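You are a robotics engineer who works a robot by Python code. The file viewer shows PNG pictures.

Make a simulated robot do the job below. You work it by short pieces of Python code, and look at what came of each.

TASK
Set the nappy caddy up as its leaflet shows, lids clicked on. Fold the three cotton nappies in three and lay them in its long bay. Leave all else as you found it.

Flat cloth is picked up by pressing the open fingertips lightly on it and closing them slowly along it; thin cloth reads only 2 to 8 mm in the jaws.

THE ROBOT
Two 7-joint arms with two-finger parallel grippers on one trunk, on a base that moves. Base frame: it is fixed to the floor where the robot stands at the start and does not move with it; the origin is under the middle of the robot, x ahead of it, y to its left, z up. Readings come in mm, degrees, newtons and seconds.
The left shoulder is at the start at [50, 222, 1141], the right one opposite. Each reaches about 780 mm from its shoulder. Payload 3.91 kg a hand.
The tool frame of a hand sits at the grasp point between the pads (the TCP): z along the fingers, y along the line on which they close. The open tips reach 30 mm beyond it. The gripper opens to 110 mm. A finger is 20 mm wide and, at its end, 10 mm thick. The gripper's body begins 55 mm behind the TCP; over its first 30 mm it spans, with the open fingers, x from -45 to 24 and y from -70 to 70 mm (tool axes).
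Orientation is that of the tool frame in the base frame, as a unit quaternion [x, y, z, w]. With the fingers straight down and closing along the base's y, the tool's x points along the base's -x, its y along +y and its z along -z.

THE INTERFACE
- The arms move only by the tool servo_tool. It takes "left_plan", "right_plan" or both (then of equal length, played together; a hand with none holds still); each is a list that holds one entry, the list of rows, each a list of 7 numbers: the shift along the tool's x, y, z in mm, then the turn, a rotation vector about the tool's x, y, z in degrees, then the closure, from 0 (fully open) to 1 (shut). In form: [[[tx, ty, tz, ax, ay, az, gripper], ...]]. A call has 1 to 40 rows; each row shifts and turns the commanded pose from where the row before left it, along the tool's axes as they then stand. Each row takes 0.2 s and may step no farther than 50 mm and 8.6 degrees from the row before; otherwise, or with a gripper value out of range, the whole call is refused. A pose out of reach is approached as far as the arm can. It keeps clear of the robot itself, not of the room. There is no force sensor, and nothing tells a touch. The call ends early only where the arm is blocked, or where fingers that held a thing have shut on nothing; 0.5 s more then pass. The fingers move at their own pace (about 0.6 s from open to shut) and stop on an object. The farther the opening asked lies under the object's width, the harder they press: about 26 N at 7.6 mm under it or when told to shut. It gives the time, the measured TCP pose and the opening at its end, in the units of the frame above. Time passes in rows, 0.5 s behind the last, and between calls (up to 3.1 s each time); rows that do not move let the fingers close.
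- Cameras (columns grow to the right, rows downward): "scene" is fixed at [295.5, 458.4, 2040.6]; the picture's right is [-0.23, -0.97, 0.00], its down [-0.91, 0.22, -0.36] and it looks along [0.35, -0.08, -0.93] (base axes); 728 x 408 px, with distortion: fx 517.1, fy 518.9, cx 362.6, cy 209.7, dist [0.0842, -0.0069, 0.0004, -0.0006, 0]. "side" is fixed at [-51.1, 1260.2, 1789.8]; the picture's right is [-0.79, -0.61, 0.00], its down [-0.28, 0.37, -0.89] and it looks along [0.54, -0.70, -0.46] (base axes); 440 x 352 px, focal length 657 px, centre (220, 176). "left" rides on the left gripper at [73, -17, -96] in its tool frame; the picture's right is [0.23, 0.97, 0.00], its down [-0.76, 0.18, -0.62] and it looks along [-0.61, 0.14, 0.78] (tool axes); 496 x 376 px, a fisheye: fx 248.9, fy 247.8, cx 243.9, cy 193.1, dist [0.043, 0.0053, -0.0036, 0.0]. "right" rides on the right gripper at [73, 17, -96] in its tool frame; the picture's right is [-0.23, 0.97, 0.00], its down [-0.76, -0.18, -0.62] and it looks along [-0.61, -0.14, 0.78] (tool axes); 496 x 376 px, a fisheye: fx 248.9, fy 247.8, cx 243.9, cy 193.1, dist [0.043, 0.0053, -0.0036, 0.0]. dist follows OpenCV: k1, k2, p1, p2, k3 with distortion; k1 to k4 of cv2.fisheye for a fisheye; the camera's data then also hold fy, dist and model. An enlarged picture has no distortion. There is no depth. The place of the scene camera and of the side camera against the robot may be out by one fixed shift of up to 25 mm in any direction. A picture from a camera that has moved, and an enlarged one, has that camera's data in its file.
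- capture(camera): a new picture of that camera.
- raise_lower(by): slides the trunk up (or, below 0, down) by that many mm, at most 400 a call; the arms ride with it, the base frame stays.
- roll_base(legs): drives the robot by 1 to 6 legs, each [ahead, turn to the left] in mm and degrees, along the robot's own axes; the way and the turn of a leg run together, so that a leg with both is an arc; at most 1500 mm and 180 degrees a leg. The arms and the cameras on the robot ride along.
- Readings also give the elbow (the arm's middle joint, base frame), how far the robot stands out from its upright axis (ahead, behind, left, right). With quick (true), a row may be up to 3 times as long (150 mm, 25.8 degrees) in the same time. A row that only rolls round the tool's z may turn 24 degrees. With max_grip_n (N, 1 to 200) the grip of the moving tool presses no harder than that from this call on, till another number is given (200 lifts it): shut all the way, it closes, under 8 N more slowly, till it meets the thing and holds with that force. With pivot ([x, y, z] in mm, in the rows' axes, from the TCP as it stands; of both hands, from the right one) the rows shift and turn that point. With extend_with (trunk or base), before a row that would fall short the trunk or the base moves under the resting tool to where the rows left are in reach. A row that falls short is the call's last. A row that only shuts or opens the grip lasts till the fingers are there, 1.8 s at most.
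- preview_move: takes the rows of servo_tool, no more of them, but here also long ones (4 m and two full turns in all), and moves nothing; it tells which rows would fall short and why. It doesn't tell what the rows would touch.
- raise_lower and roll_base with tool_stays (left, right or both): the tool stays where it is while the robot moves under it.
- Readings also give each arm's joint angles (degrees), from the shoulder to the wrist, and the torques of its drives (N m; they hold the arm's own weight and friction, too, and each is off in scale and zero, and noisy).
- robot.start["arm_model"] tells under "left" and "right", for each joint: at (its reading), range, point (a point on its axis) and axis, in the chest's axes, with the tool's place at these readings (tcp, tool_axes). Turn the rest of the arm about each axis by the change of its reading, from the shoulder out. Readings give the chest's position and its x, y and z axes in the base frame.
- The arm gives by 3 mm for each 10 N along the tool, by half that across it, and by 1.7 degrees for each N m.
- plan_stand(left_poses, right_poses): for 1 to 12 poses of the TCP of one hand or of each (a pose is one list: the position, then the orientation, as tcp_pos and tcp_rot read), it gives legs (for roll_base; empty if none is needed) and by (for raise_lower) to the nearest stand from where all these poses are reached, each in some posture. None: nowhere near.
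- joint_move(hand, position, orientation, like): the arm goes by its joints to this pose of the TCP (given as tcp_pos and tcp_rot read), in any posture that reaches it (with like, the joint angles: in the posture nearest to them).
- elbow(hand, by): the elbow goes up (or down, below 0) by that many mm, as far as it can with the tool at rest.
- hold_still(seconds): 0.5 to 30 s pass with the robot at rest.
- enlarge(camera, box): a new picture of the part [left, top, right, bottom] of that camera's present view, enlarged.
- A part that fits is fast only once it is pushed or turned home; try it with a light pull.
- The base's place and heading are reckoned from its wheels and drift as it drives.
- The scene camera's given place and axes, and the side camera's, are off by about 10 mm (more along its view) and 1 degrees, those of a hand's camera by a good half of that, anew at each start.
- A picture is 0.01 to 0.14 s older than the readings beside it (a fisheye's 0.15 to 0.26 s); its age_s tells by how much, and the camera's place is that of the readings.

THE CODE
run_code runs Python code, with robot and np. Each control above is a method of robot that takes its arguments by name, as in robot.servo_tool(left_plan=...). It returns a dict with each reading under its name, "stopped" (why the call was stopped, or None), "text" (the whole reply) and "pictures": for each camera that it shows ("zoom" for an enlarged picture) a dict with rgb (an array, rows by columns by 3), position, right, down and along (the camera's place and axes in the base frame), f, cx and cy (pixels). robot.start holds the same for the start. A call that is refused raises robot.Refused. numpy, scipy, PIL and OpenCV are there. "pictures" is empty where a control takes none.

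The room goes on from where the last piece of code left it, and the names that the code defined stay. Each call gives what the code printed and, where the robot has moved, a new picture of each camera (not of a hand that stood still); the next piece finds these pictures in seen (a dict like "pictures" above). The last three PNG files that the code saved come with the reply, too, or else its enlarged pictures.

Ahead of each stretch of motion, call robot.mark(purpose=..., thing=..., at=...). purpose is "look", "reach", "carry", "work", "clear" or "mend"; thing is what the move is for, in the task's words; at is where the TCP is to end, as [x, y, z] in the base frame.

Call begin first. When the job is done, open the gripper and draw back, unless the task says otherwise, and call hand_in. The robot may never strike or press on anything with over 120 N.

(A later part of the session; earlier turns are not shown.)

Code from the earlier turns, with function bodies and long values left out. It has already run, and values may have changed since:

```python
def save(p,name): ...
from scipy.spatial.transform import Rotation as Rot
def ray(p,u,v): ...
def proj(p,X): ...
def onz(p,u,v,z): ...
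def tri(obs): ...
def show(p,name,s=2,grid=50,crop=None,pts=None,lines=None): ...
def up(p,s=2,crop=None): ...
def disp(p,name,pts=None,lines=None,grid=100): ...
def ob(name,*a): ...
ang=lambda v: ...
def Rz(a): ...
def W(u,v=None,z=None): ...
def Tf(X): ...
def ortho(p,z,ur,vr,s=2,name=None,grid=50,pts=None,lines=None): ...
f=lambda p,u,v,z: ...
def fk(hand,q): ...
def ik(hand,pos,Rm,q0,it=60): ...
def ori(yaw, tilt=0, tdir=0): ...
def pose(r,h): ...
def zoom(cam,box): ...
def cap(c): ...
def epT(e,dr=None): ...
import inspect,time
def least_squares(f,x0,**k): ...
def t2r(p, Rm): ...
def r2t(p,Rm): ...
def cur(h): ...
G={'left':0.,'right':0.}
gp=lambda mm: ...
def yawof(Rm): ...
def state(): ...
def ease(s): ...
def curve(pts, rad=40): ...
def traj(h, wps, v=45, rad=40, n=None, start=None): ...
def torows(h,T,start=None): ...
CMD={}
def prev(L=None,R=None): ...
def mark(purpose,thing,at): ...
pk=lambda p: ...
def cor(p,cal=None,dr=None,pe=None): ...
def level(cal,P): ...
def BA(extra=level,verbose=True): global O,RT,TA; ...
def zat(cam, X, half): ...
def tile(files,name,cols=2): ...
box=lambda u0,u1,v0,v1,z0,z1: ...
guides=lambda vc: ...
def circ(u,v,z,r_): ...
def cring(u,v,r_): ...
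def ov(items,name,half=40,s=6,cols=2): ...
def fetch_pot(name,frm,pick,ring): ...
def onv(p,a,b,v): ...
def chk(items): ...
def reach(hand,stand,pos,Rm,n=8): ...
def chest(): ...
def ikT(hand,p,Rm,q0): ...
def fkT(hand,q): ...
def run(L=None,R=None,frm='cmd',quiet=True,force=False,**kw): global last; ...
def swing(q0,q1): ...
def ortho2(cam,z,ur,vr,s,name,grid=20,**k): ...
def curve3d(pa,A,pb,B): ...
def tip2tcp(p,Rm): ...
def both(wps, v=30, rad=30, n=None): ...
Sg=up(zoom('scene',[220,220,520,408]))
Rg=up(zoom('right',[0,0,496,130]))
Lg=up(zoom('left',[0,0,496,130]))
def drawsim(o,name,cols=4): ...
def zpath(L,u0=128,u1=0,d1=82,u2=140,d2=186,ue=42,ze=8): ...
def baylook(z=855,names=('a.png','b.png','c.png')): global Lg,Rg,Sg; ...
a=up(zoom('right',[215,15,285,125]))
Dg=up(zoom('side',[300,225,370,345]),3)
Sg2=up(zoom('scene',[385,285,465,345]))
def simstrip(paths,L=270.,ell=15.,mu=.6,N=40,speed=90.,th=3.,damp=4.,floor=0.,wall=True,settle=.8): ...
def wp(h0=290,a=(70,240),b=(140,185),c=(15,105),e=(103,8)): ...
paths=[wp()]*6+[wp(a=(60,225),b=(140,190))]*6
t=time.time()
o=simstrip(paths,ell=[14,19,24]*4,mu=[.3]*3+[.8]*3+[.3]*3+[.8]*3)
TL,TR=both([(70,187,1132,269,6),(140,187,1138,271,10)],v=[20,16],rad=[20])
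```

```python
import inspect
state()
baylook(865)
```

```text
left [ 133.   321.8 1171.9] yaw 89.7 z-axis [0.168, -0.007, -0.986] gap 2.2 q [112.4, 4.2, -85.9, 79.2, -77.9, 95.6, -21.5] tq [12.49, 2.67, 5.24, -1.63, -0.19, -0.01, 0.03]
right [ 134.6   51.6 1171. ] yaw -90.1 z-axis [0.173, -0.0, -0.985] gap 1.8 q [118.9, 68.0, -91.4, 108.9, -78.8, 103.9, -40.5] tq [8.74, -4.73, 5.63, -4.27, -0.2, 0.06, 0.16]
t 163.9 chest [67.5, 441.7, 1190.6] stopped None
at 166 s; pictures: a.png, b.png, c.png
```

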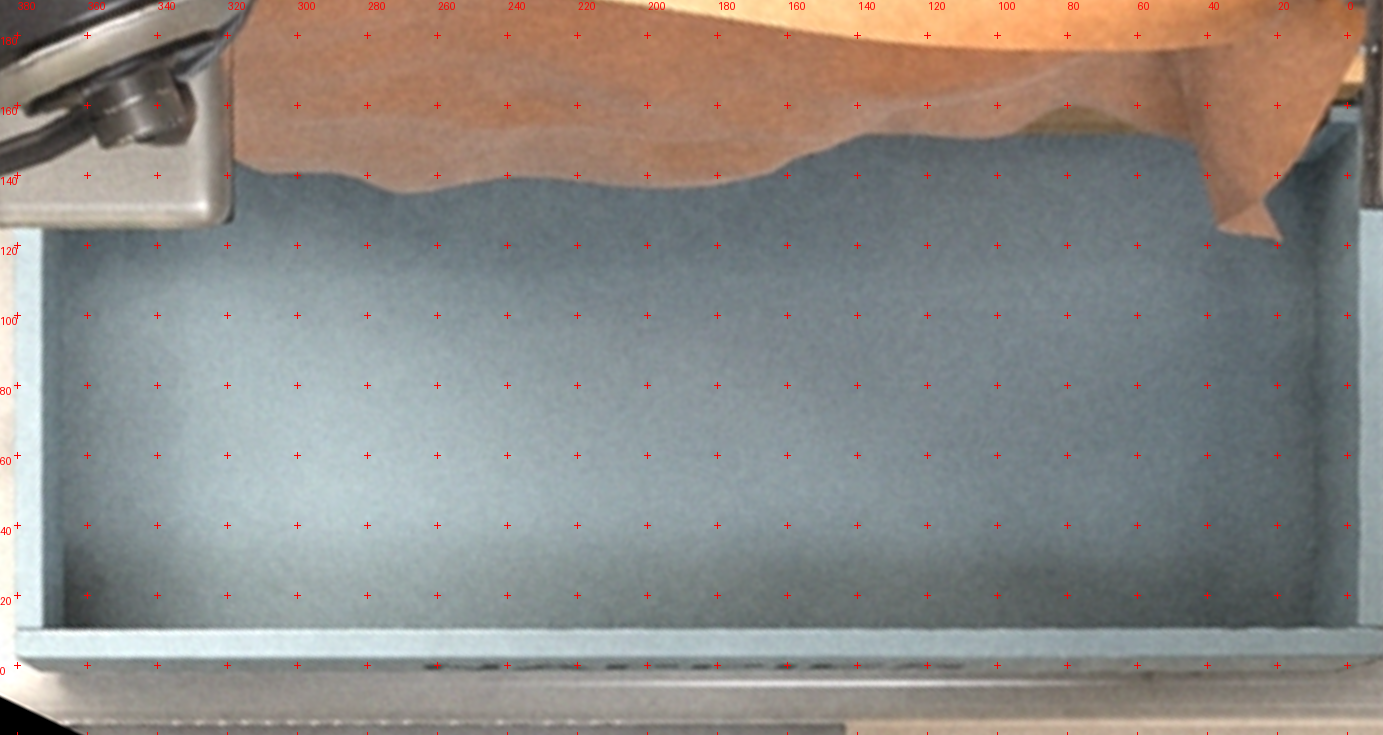

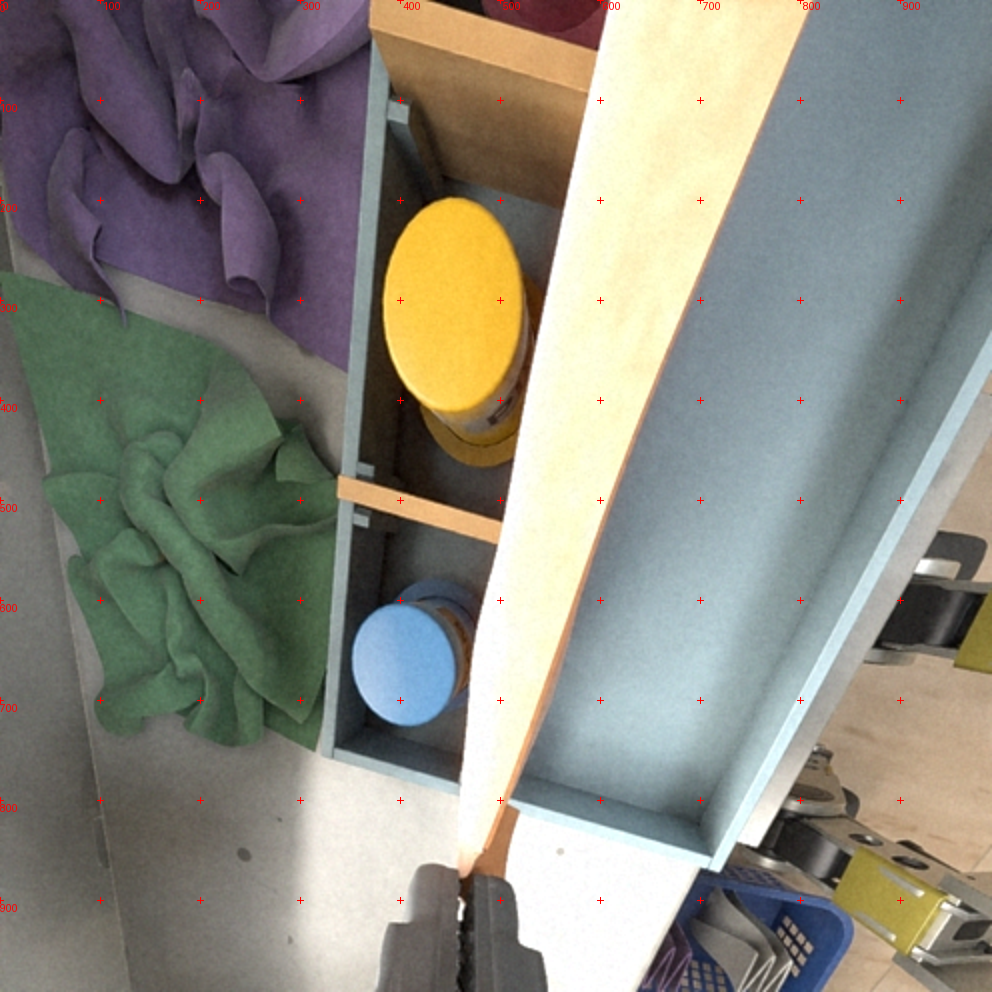

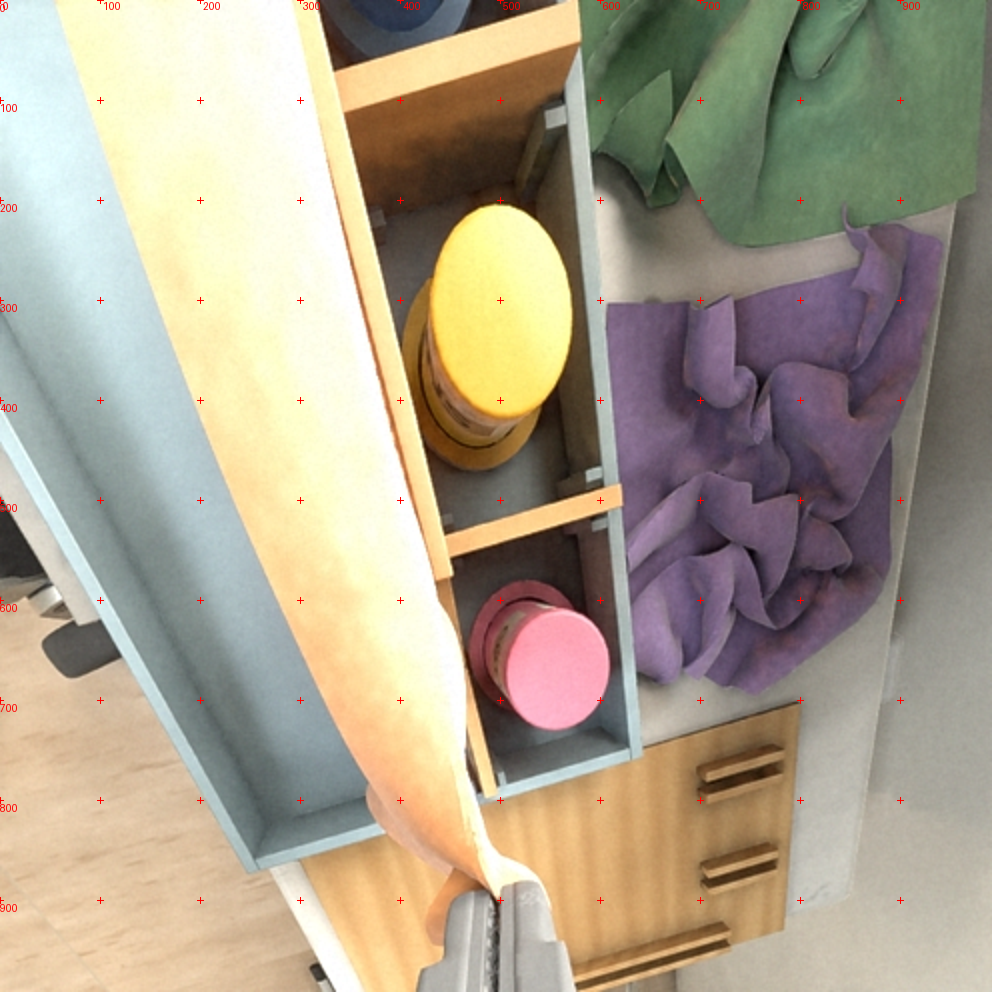

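```python
a=zat('side',(120,187,980),200); disp(a,'a.png')
b=zoom('scene',[150,100,600,408]); disp(b,'b.png')
c=zat('scene',(130,50,950),110); disp(c,'c.png')
```

```text
at 166 s; pictures: a.png, b.png, c.png
```

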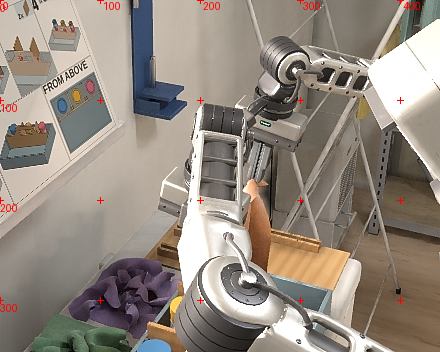

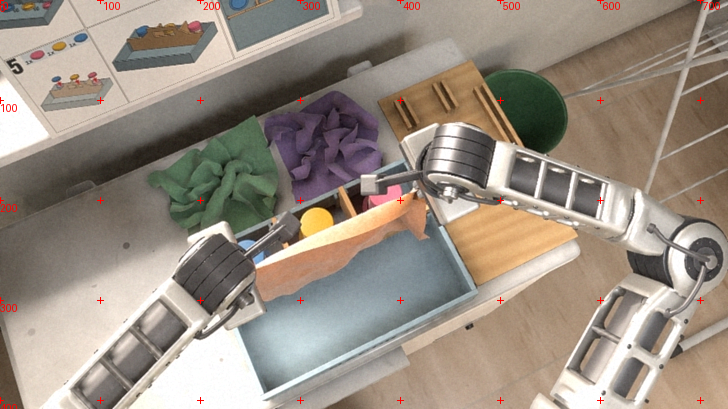

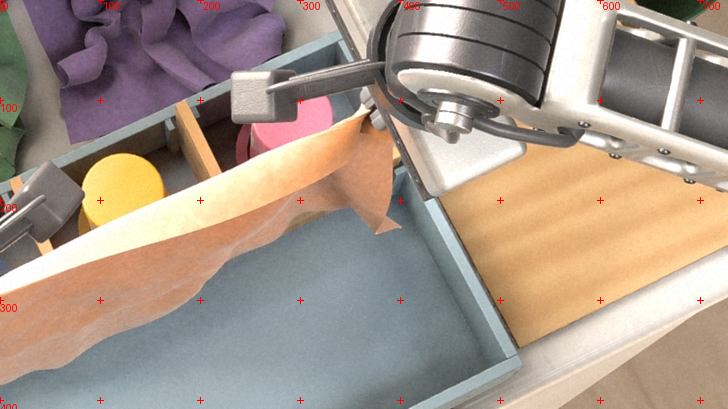

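```python
mark('work','orange cotton nappy: lay first third in the long bay',(75,187,1132))
TL,TR=both([(140,187,1110,271,10),(75,187,1098,271,6)],v=[14,20],rad=10)
run(L=TL,R=TR)
baylook(856)
```

```text
left 8 rows; at [  70.4  323.  1133.4] off [-1.   0.5  1.1] [0.1, -0.1, -0.5] gap 2.2 q [110, 8, -87, 96, -75, 93, -10]
right 8 rows; at [  71.8   51.8 1132.3] off [0.5 0.3 0. ] [0.1, 0.1, -0.1] gap 1.8 q [116, 77, -90, 123, -76, 104, -34]
at 169 s; pictures: scene, right, left, side, a.png, b.png, c.png
```

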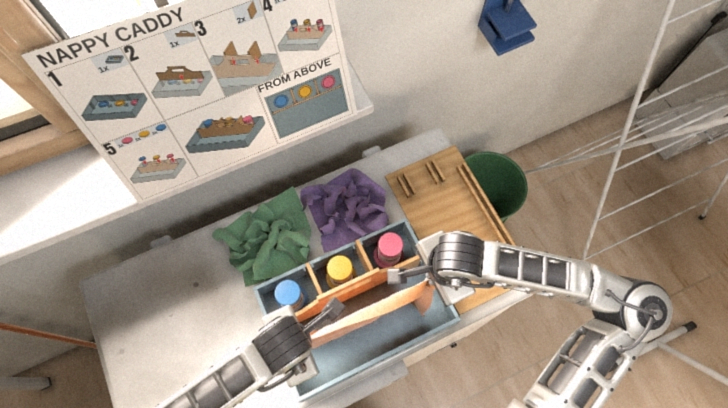

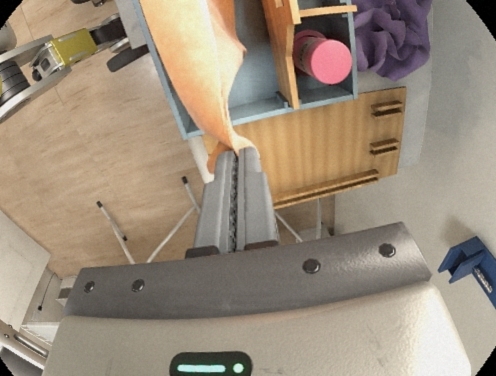

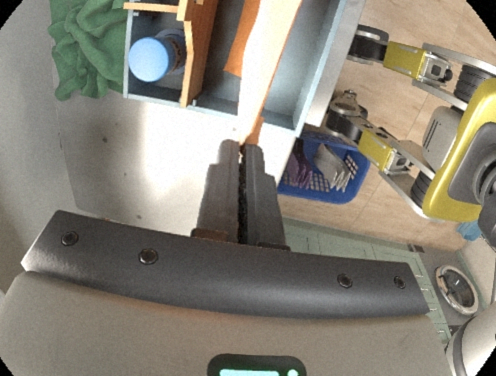

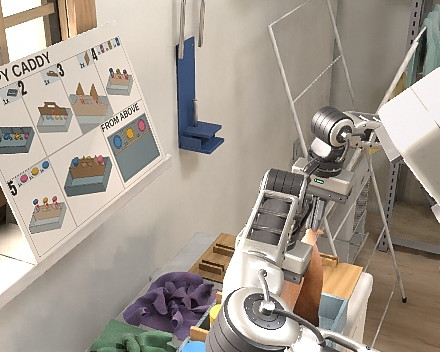

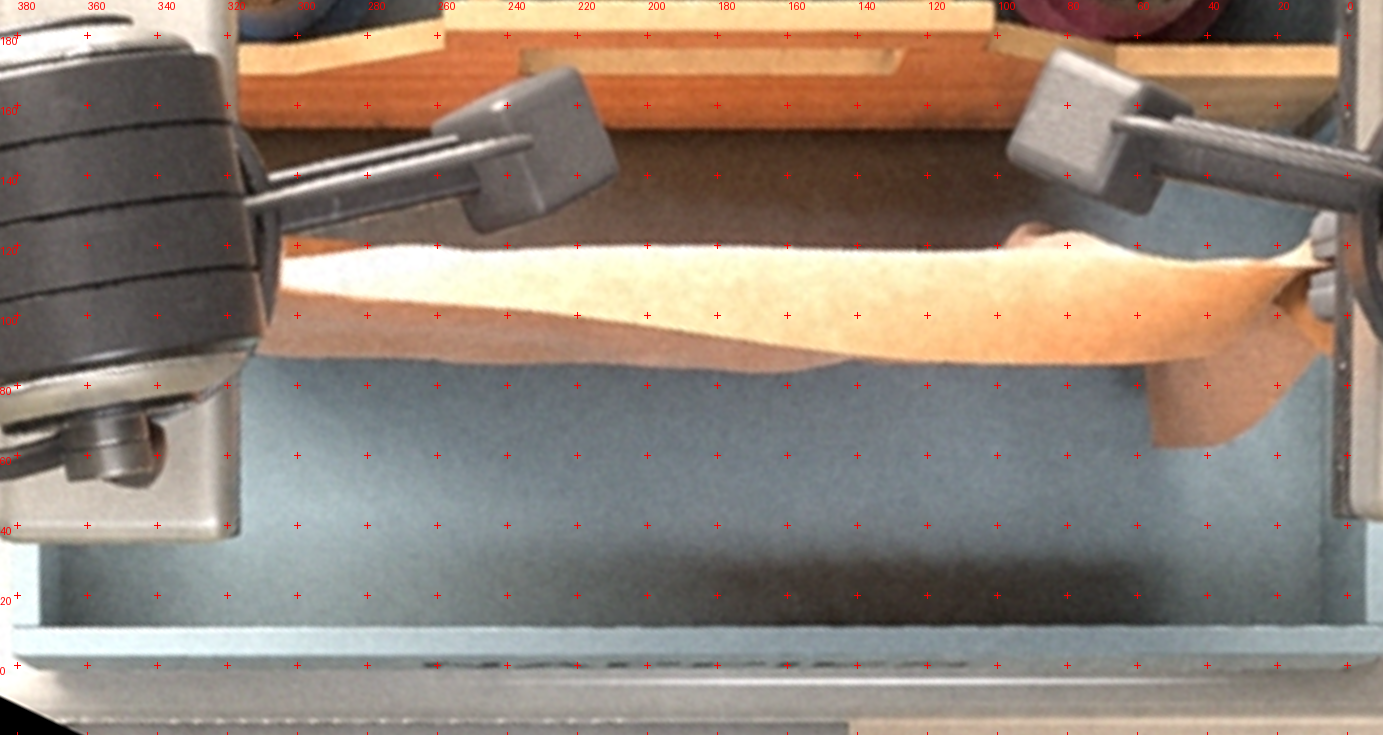

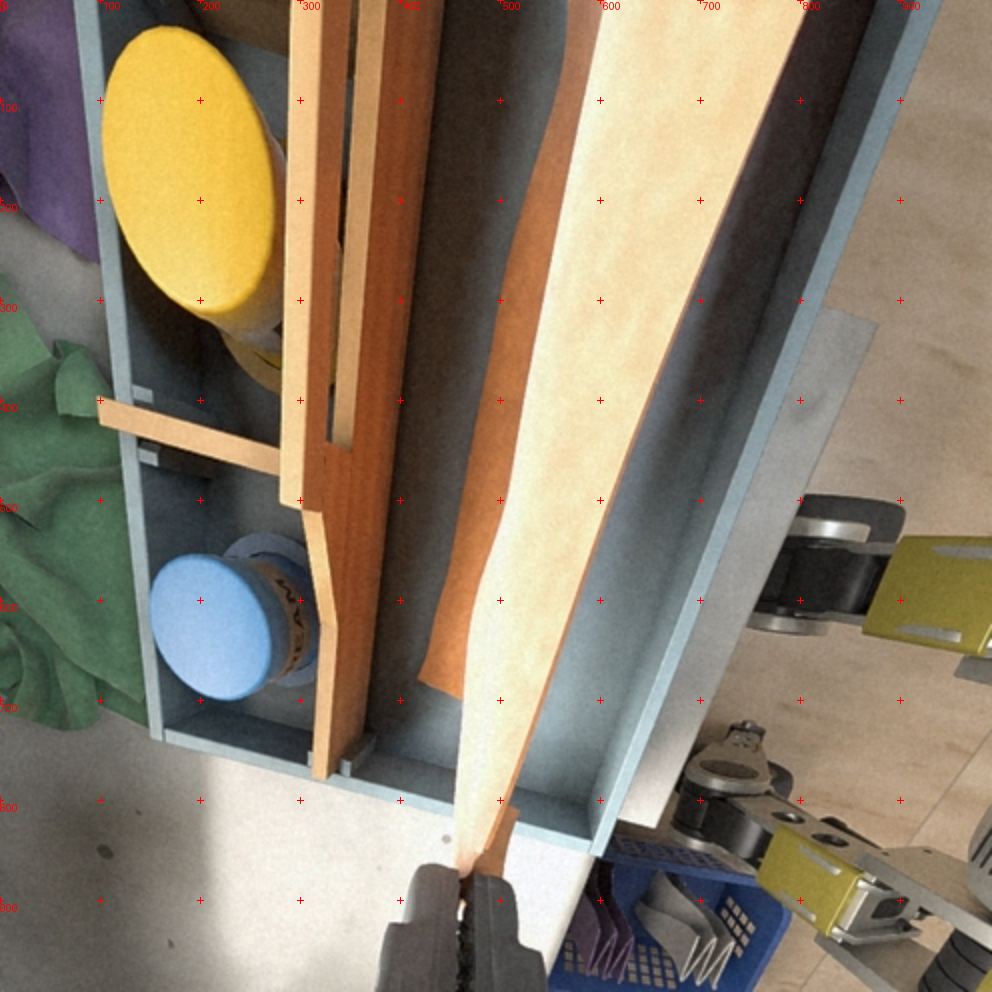

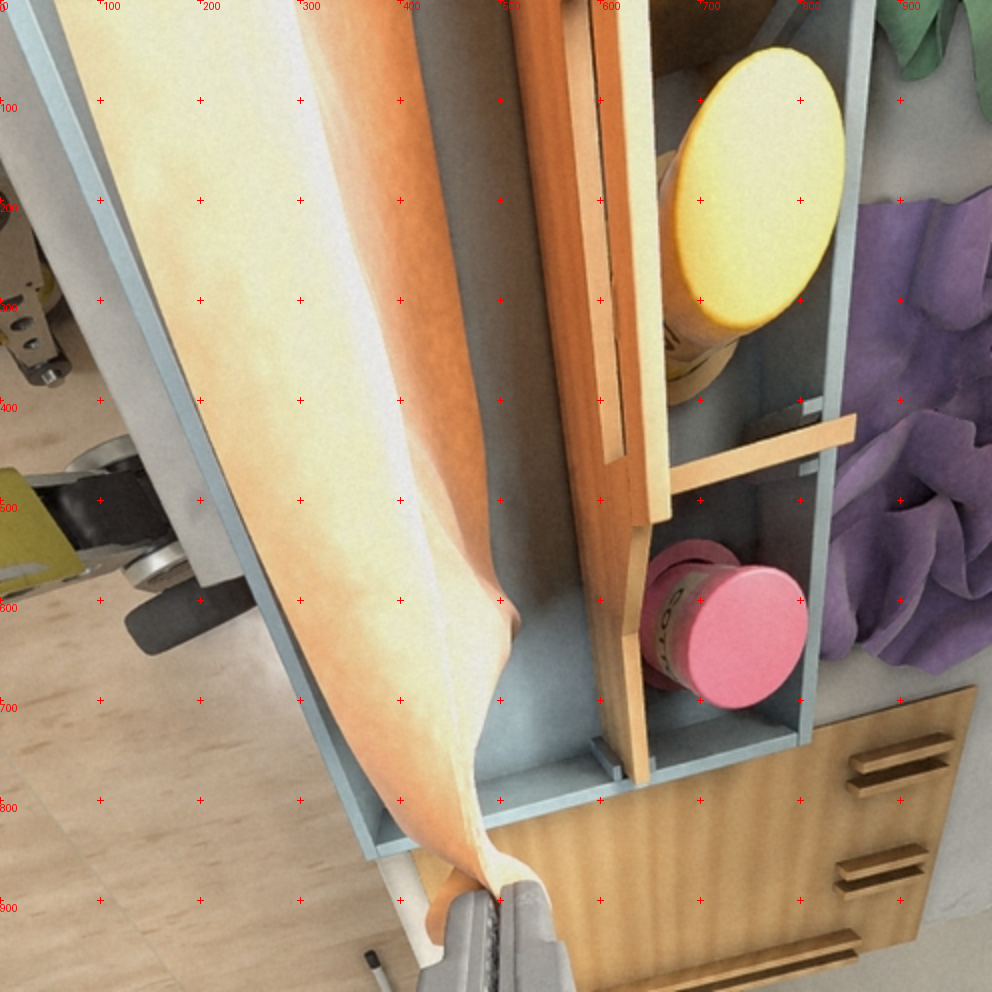

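```python
c=zat('scene',(90,70,880),75); disp(up(c,1.6) if True else c,'a.png')
ortho(Lg,854,(0,170),(100,385),3.5,'b.png',grid=20)
ortho(Rg,854,(0,170),(0,285),3.5,'c.png',grid=20)
```

```text
at 169 s; pictures: a.png, b.png, c.png
```

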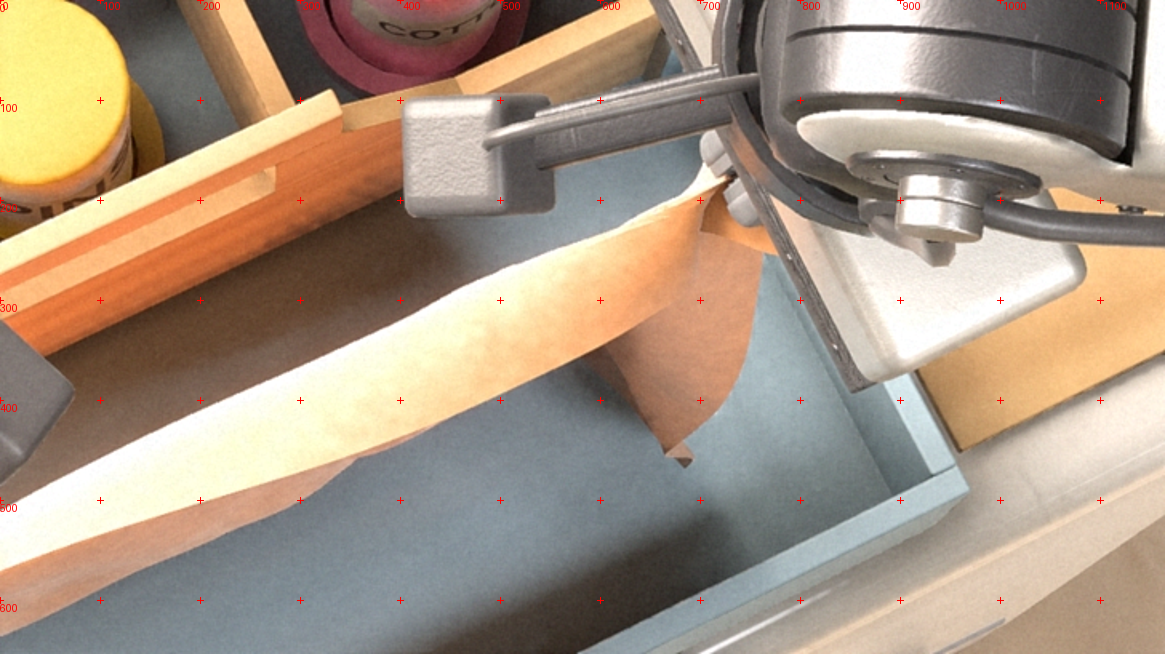

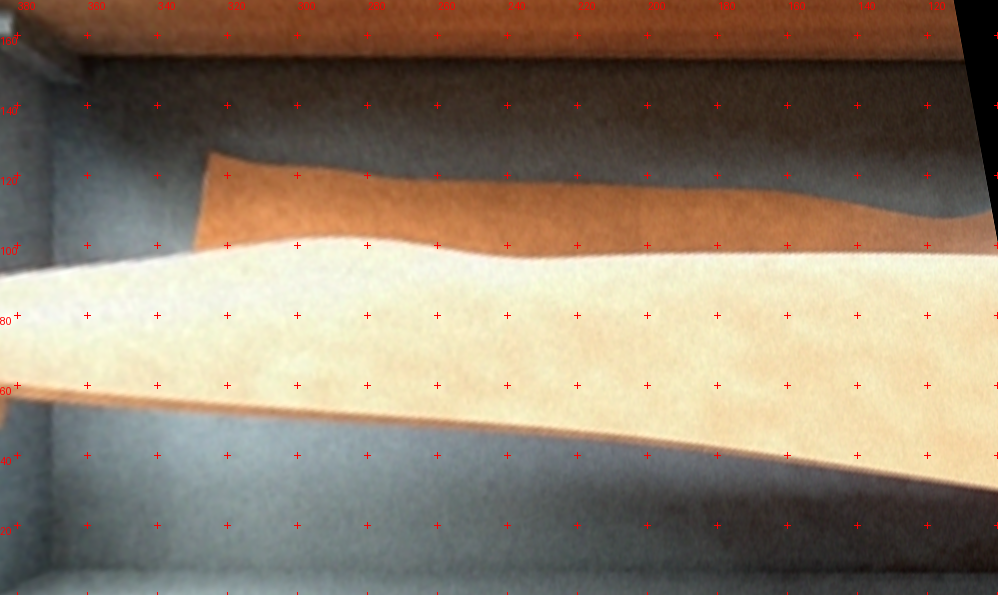

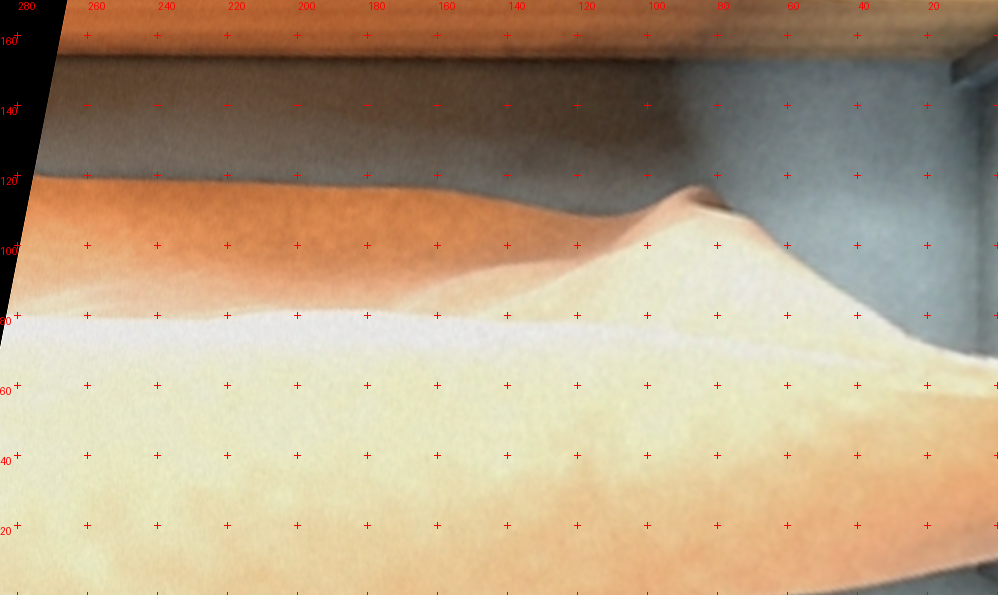

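```python
import time
Sg0,Lg0,Rg0=Sg,Lg,Rg
state()
mark('work','orange cotton nappy: draw the top edge taut',(72,187,1132))
TL,TR=both([(75,187,1098,276,6)],n=2)
run(L=TL,R=TR); state()
baylook(856)
```

```text
left [  70.4  323.  1133.4] yaw 89.5 z-axis [0.107, 0.0, -0.994] gap 2.2 q [110.4, 8.1, -86.8, 95.5, -75.3, 92.9, -9.7] tq [11.59, 1.82, 5.79, -1.89, -0.03, 0.14, 0.0]
right [  71.8   51.8 1132.3] yaw -90.1 z-axis [0.103, 0.002, -0.995] gap 1.8 q [116.2, 76.7, -90.5, 123.4, -75.7, 104.0, -34.0] tq [6.72, -5.4, 4.76, -4.73, -0.14, 0.23, 0.02]
t 168.1 chest [67.6, 441.8, 1191.1] stopped None
left 2 rows; at [  70.3  325.  1133.4] off [-1.1  0.   1.1] [-0.1, -0.1, -0.5] gap 2.2 q [110, 9, -87, 96, -75, 93, -10]
right 2 rows; at [  71.9   49.8 1132.3] off [0.5 0.8 0. ] [0.1, 0.1, -0.0] gap 1.8 q [116, 77, -90, 123, -76, 104, -34]
left [  70.3  325.  1133.4] yaw 89.5 z-axis [0.106, -0.003, -0.994] gap 2.2 q [110.3, 8.6, -86.7, 95.8, -75.3, 92.9, -9.8] tq [11.32, 2.67, 5.48, -1.63, -0.13, 0.41, -0.01]
right [  71.9   49.8 1132.3] yaw -90.1 z-axis [0.103, 0.002, -0.995] gap 1.8 q [116.1, 77.0, -90.4, 123.3, -75.7, 104.0, -34.5] tq [6.6, -5.0, 5.16, -4.63, -0.27, 0.38, 0.12]
t 169.8 chest [67.4, 441.9, 1191.1] stopped None
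at 171 s; pictures: scene, side, a.png, b.png, c.png
```

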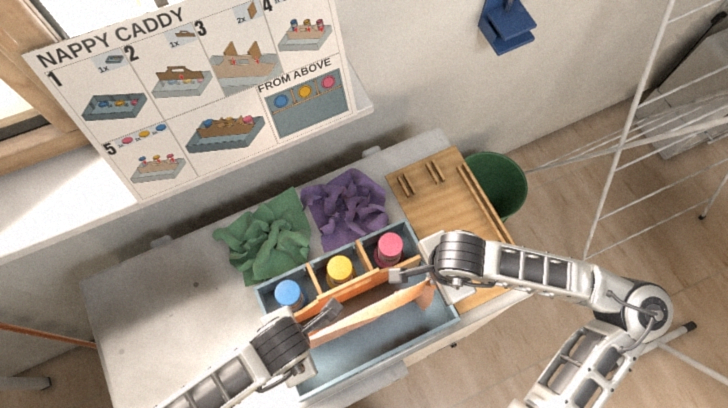

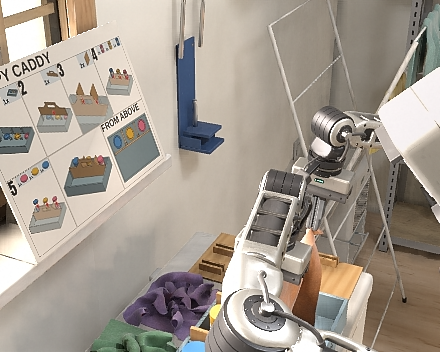

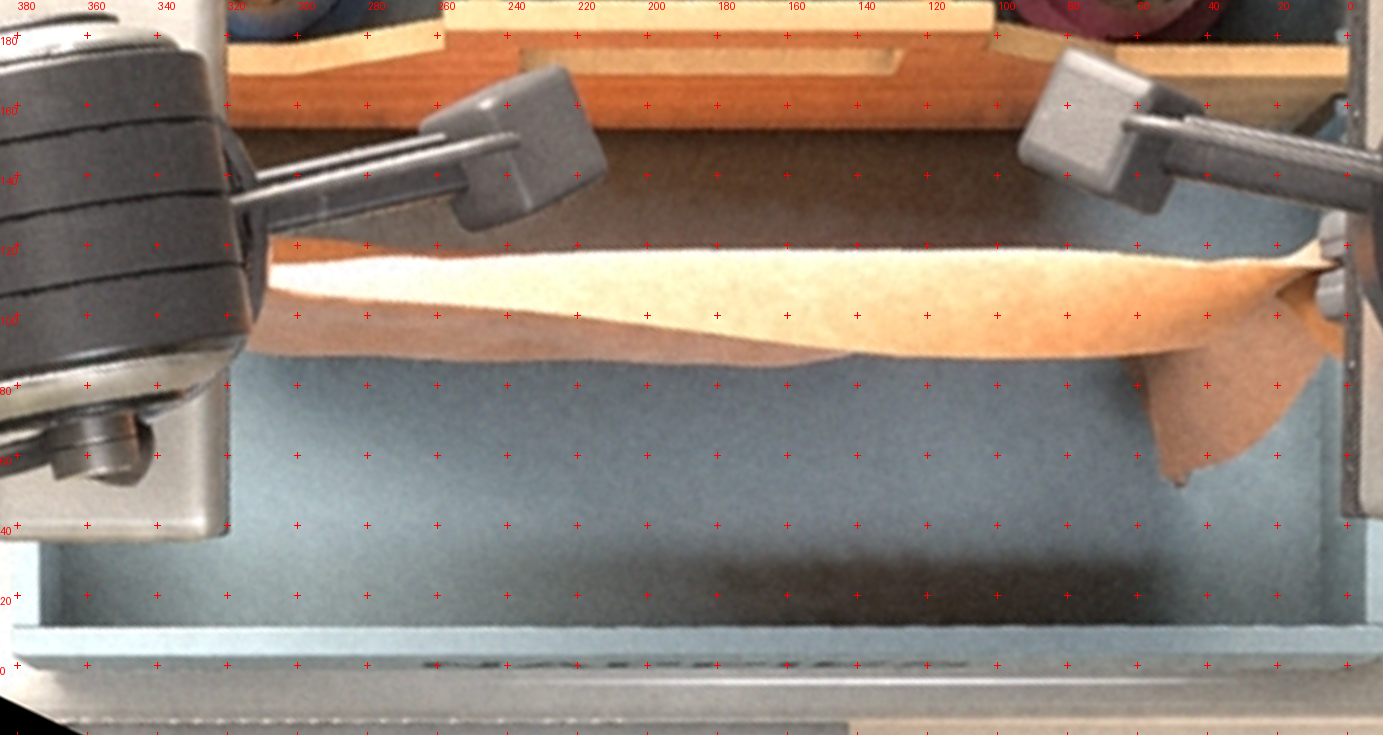

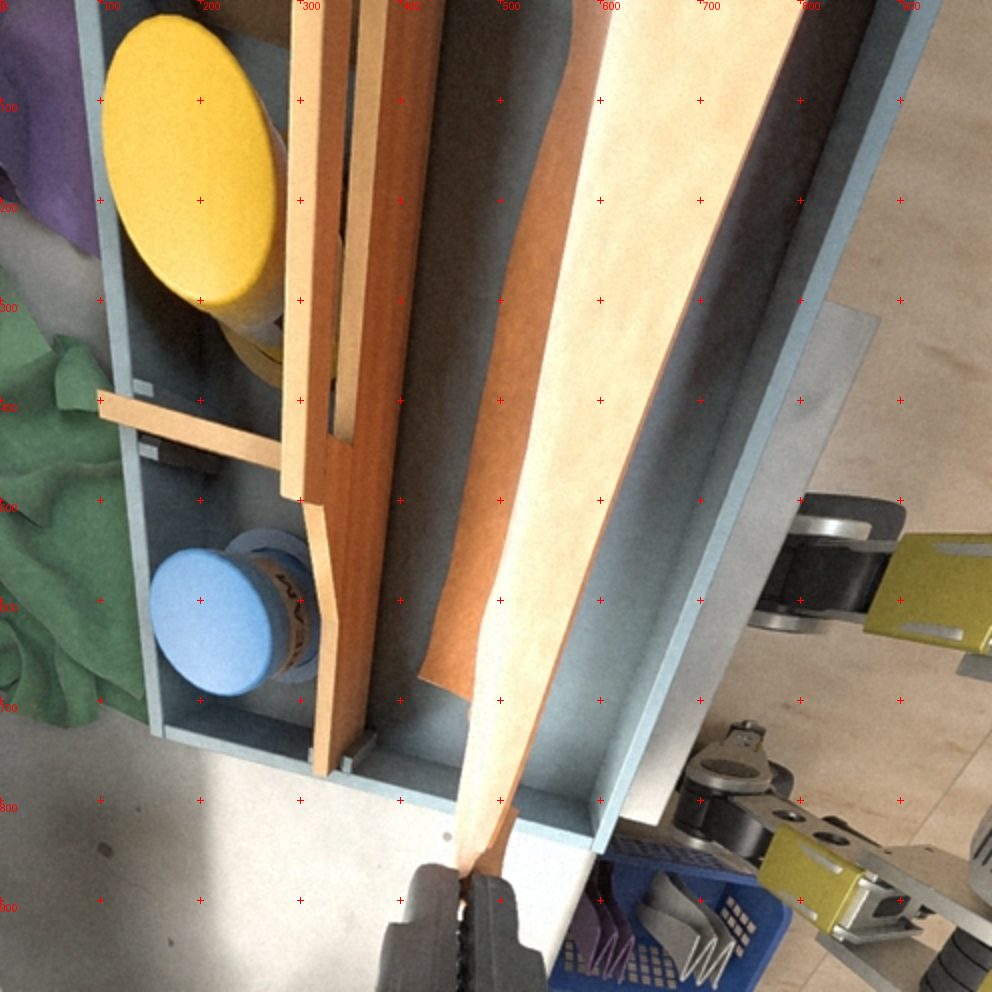

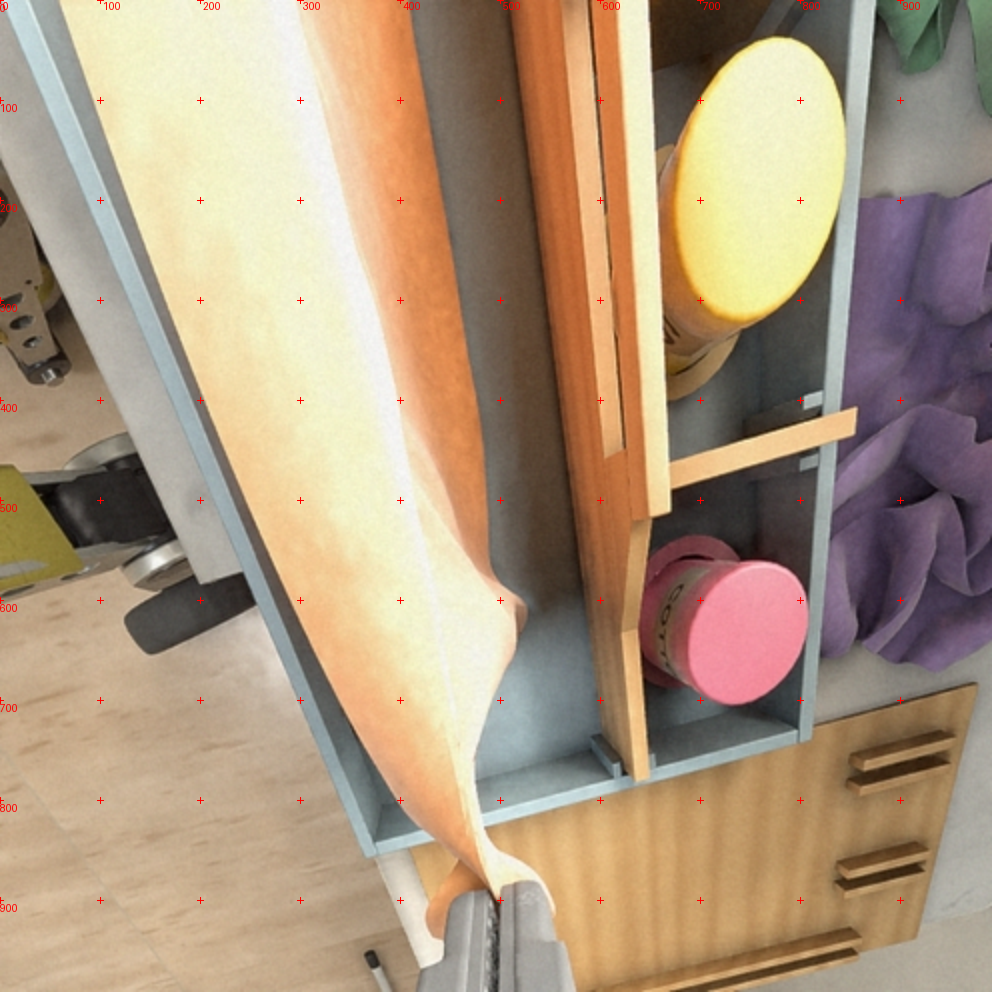

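```python
mark('work','orange cotton nappy: swing its right edge outward',(72,51,1142))
Rn=Rot.from_euler('z',38,degrees=True).as_matrix()@ori(-90,6)
Rn=ori(-52,6)
print(np.round(Rn,2))
T=traj('right',[(tip2tcp((75,53,1108),Rn),Rn,None)],start=(*r2t(*CMD['right']),G['right']))
run(R=T)
baylook(856)
```

```text
[[-0.6  0.8  0.1]
 [ 0.8  0.6  0. ]
 [-0.1  0.1 -1. ]]
right 7 rows; at [  72.2   52.9 1142. ] off [ 0.8 -0.1 -0.3] [0.3, 0.3, -0.2] gap 1.8 q [118, 76, -91, 122, -74, 105, -72]
at 174 s; pictures: scene, right, side, a.png, b.png, c.png
```

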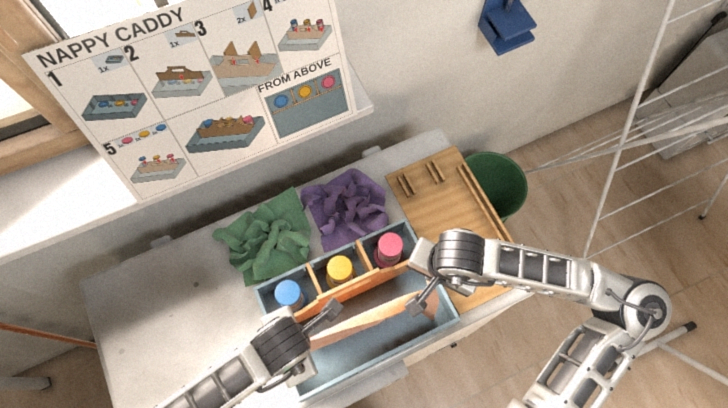

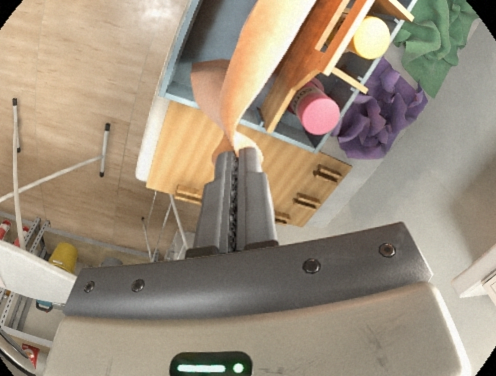

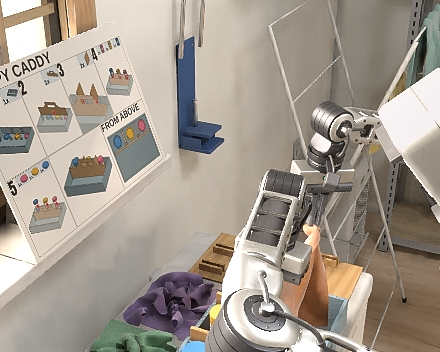

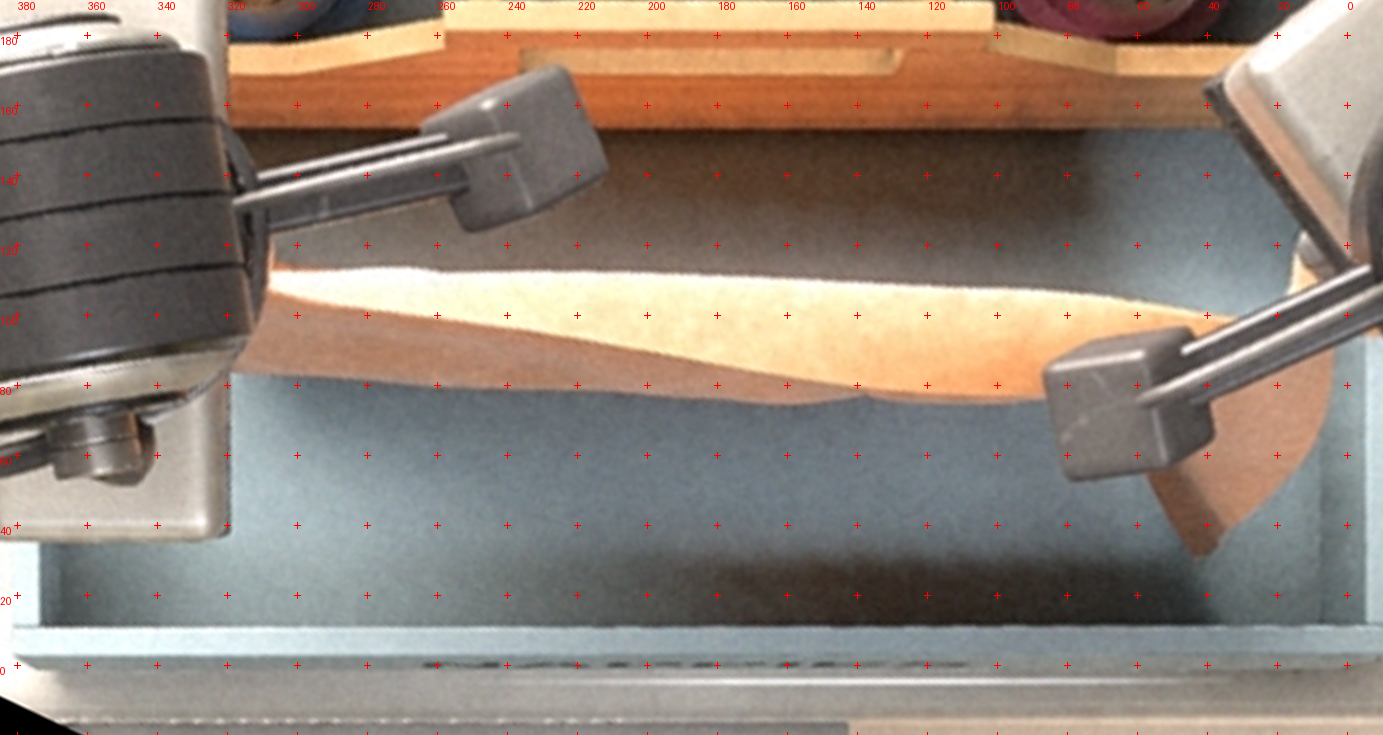

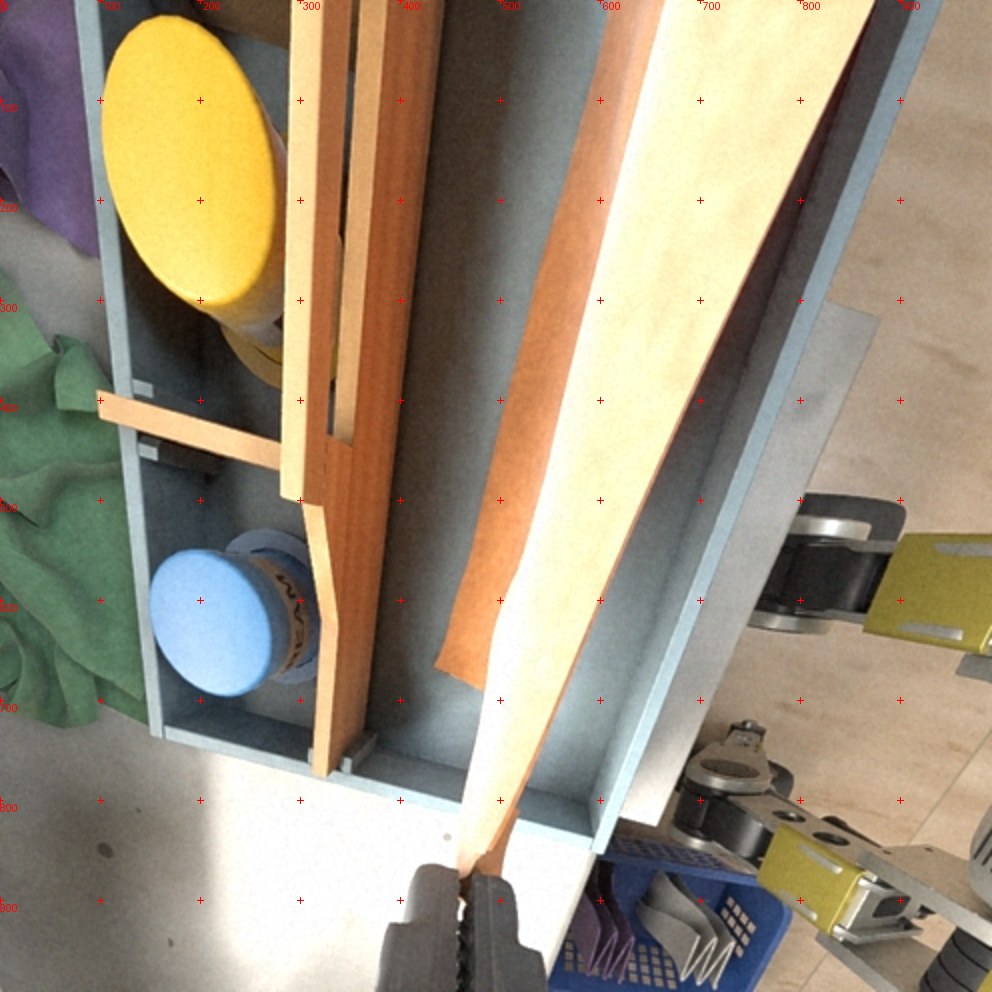

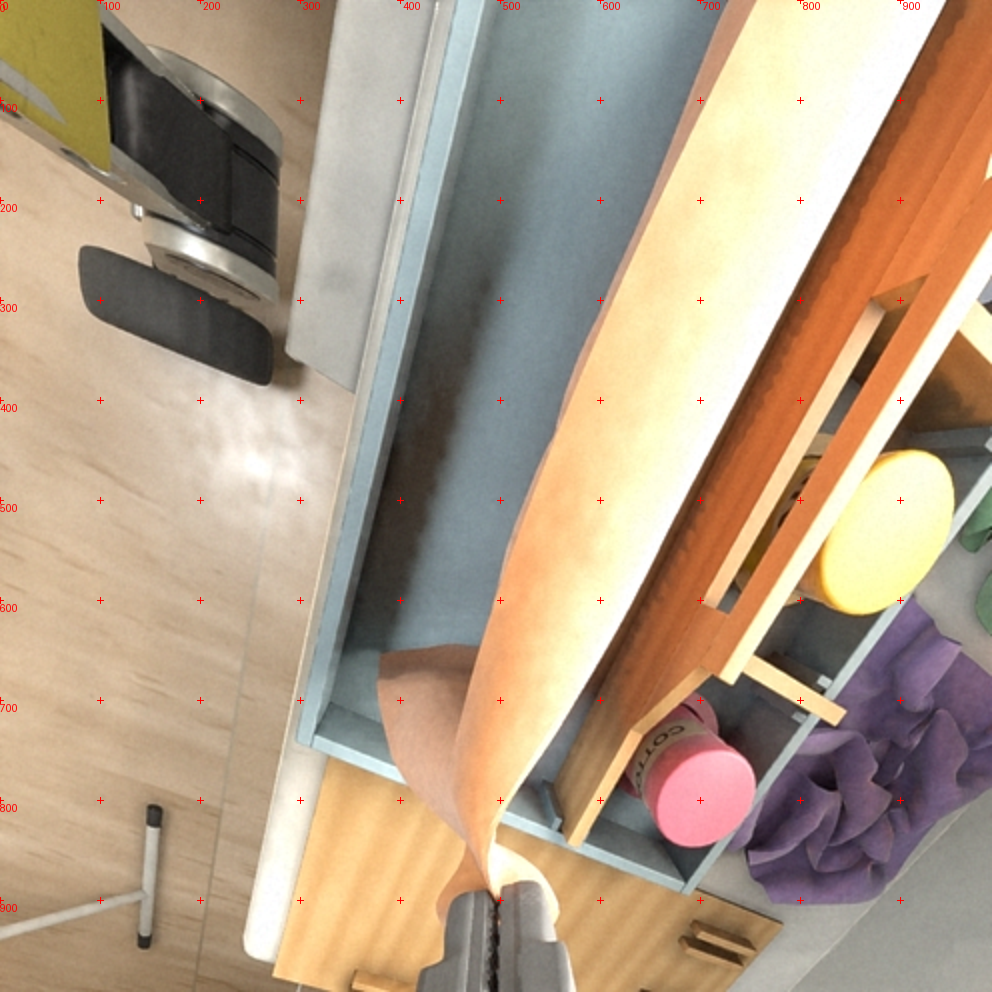

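```python
Rz=up(zoom('right',[170,40,290,180]),1.5); disp(Rz,'a.png')
Sz=up(zat('scene',(70,45,960),70),1.6); disp(Sz,'b.png')
Dz=up(zat('side',(70,50,1020),110),2.5); disp(Dz,'c.png')
```

```text
at 174 s; pictures: a.png, b.png, c.png
```

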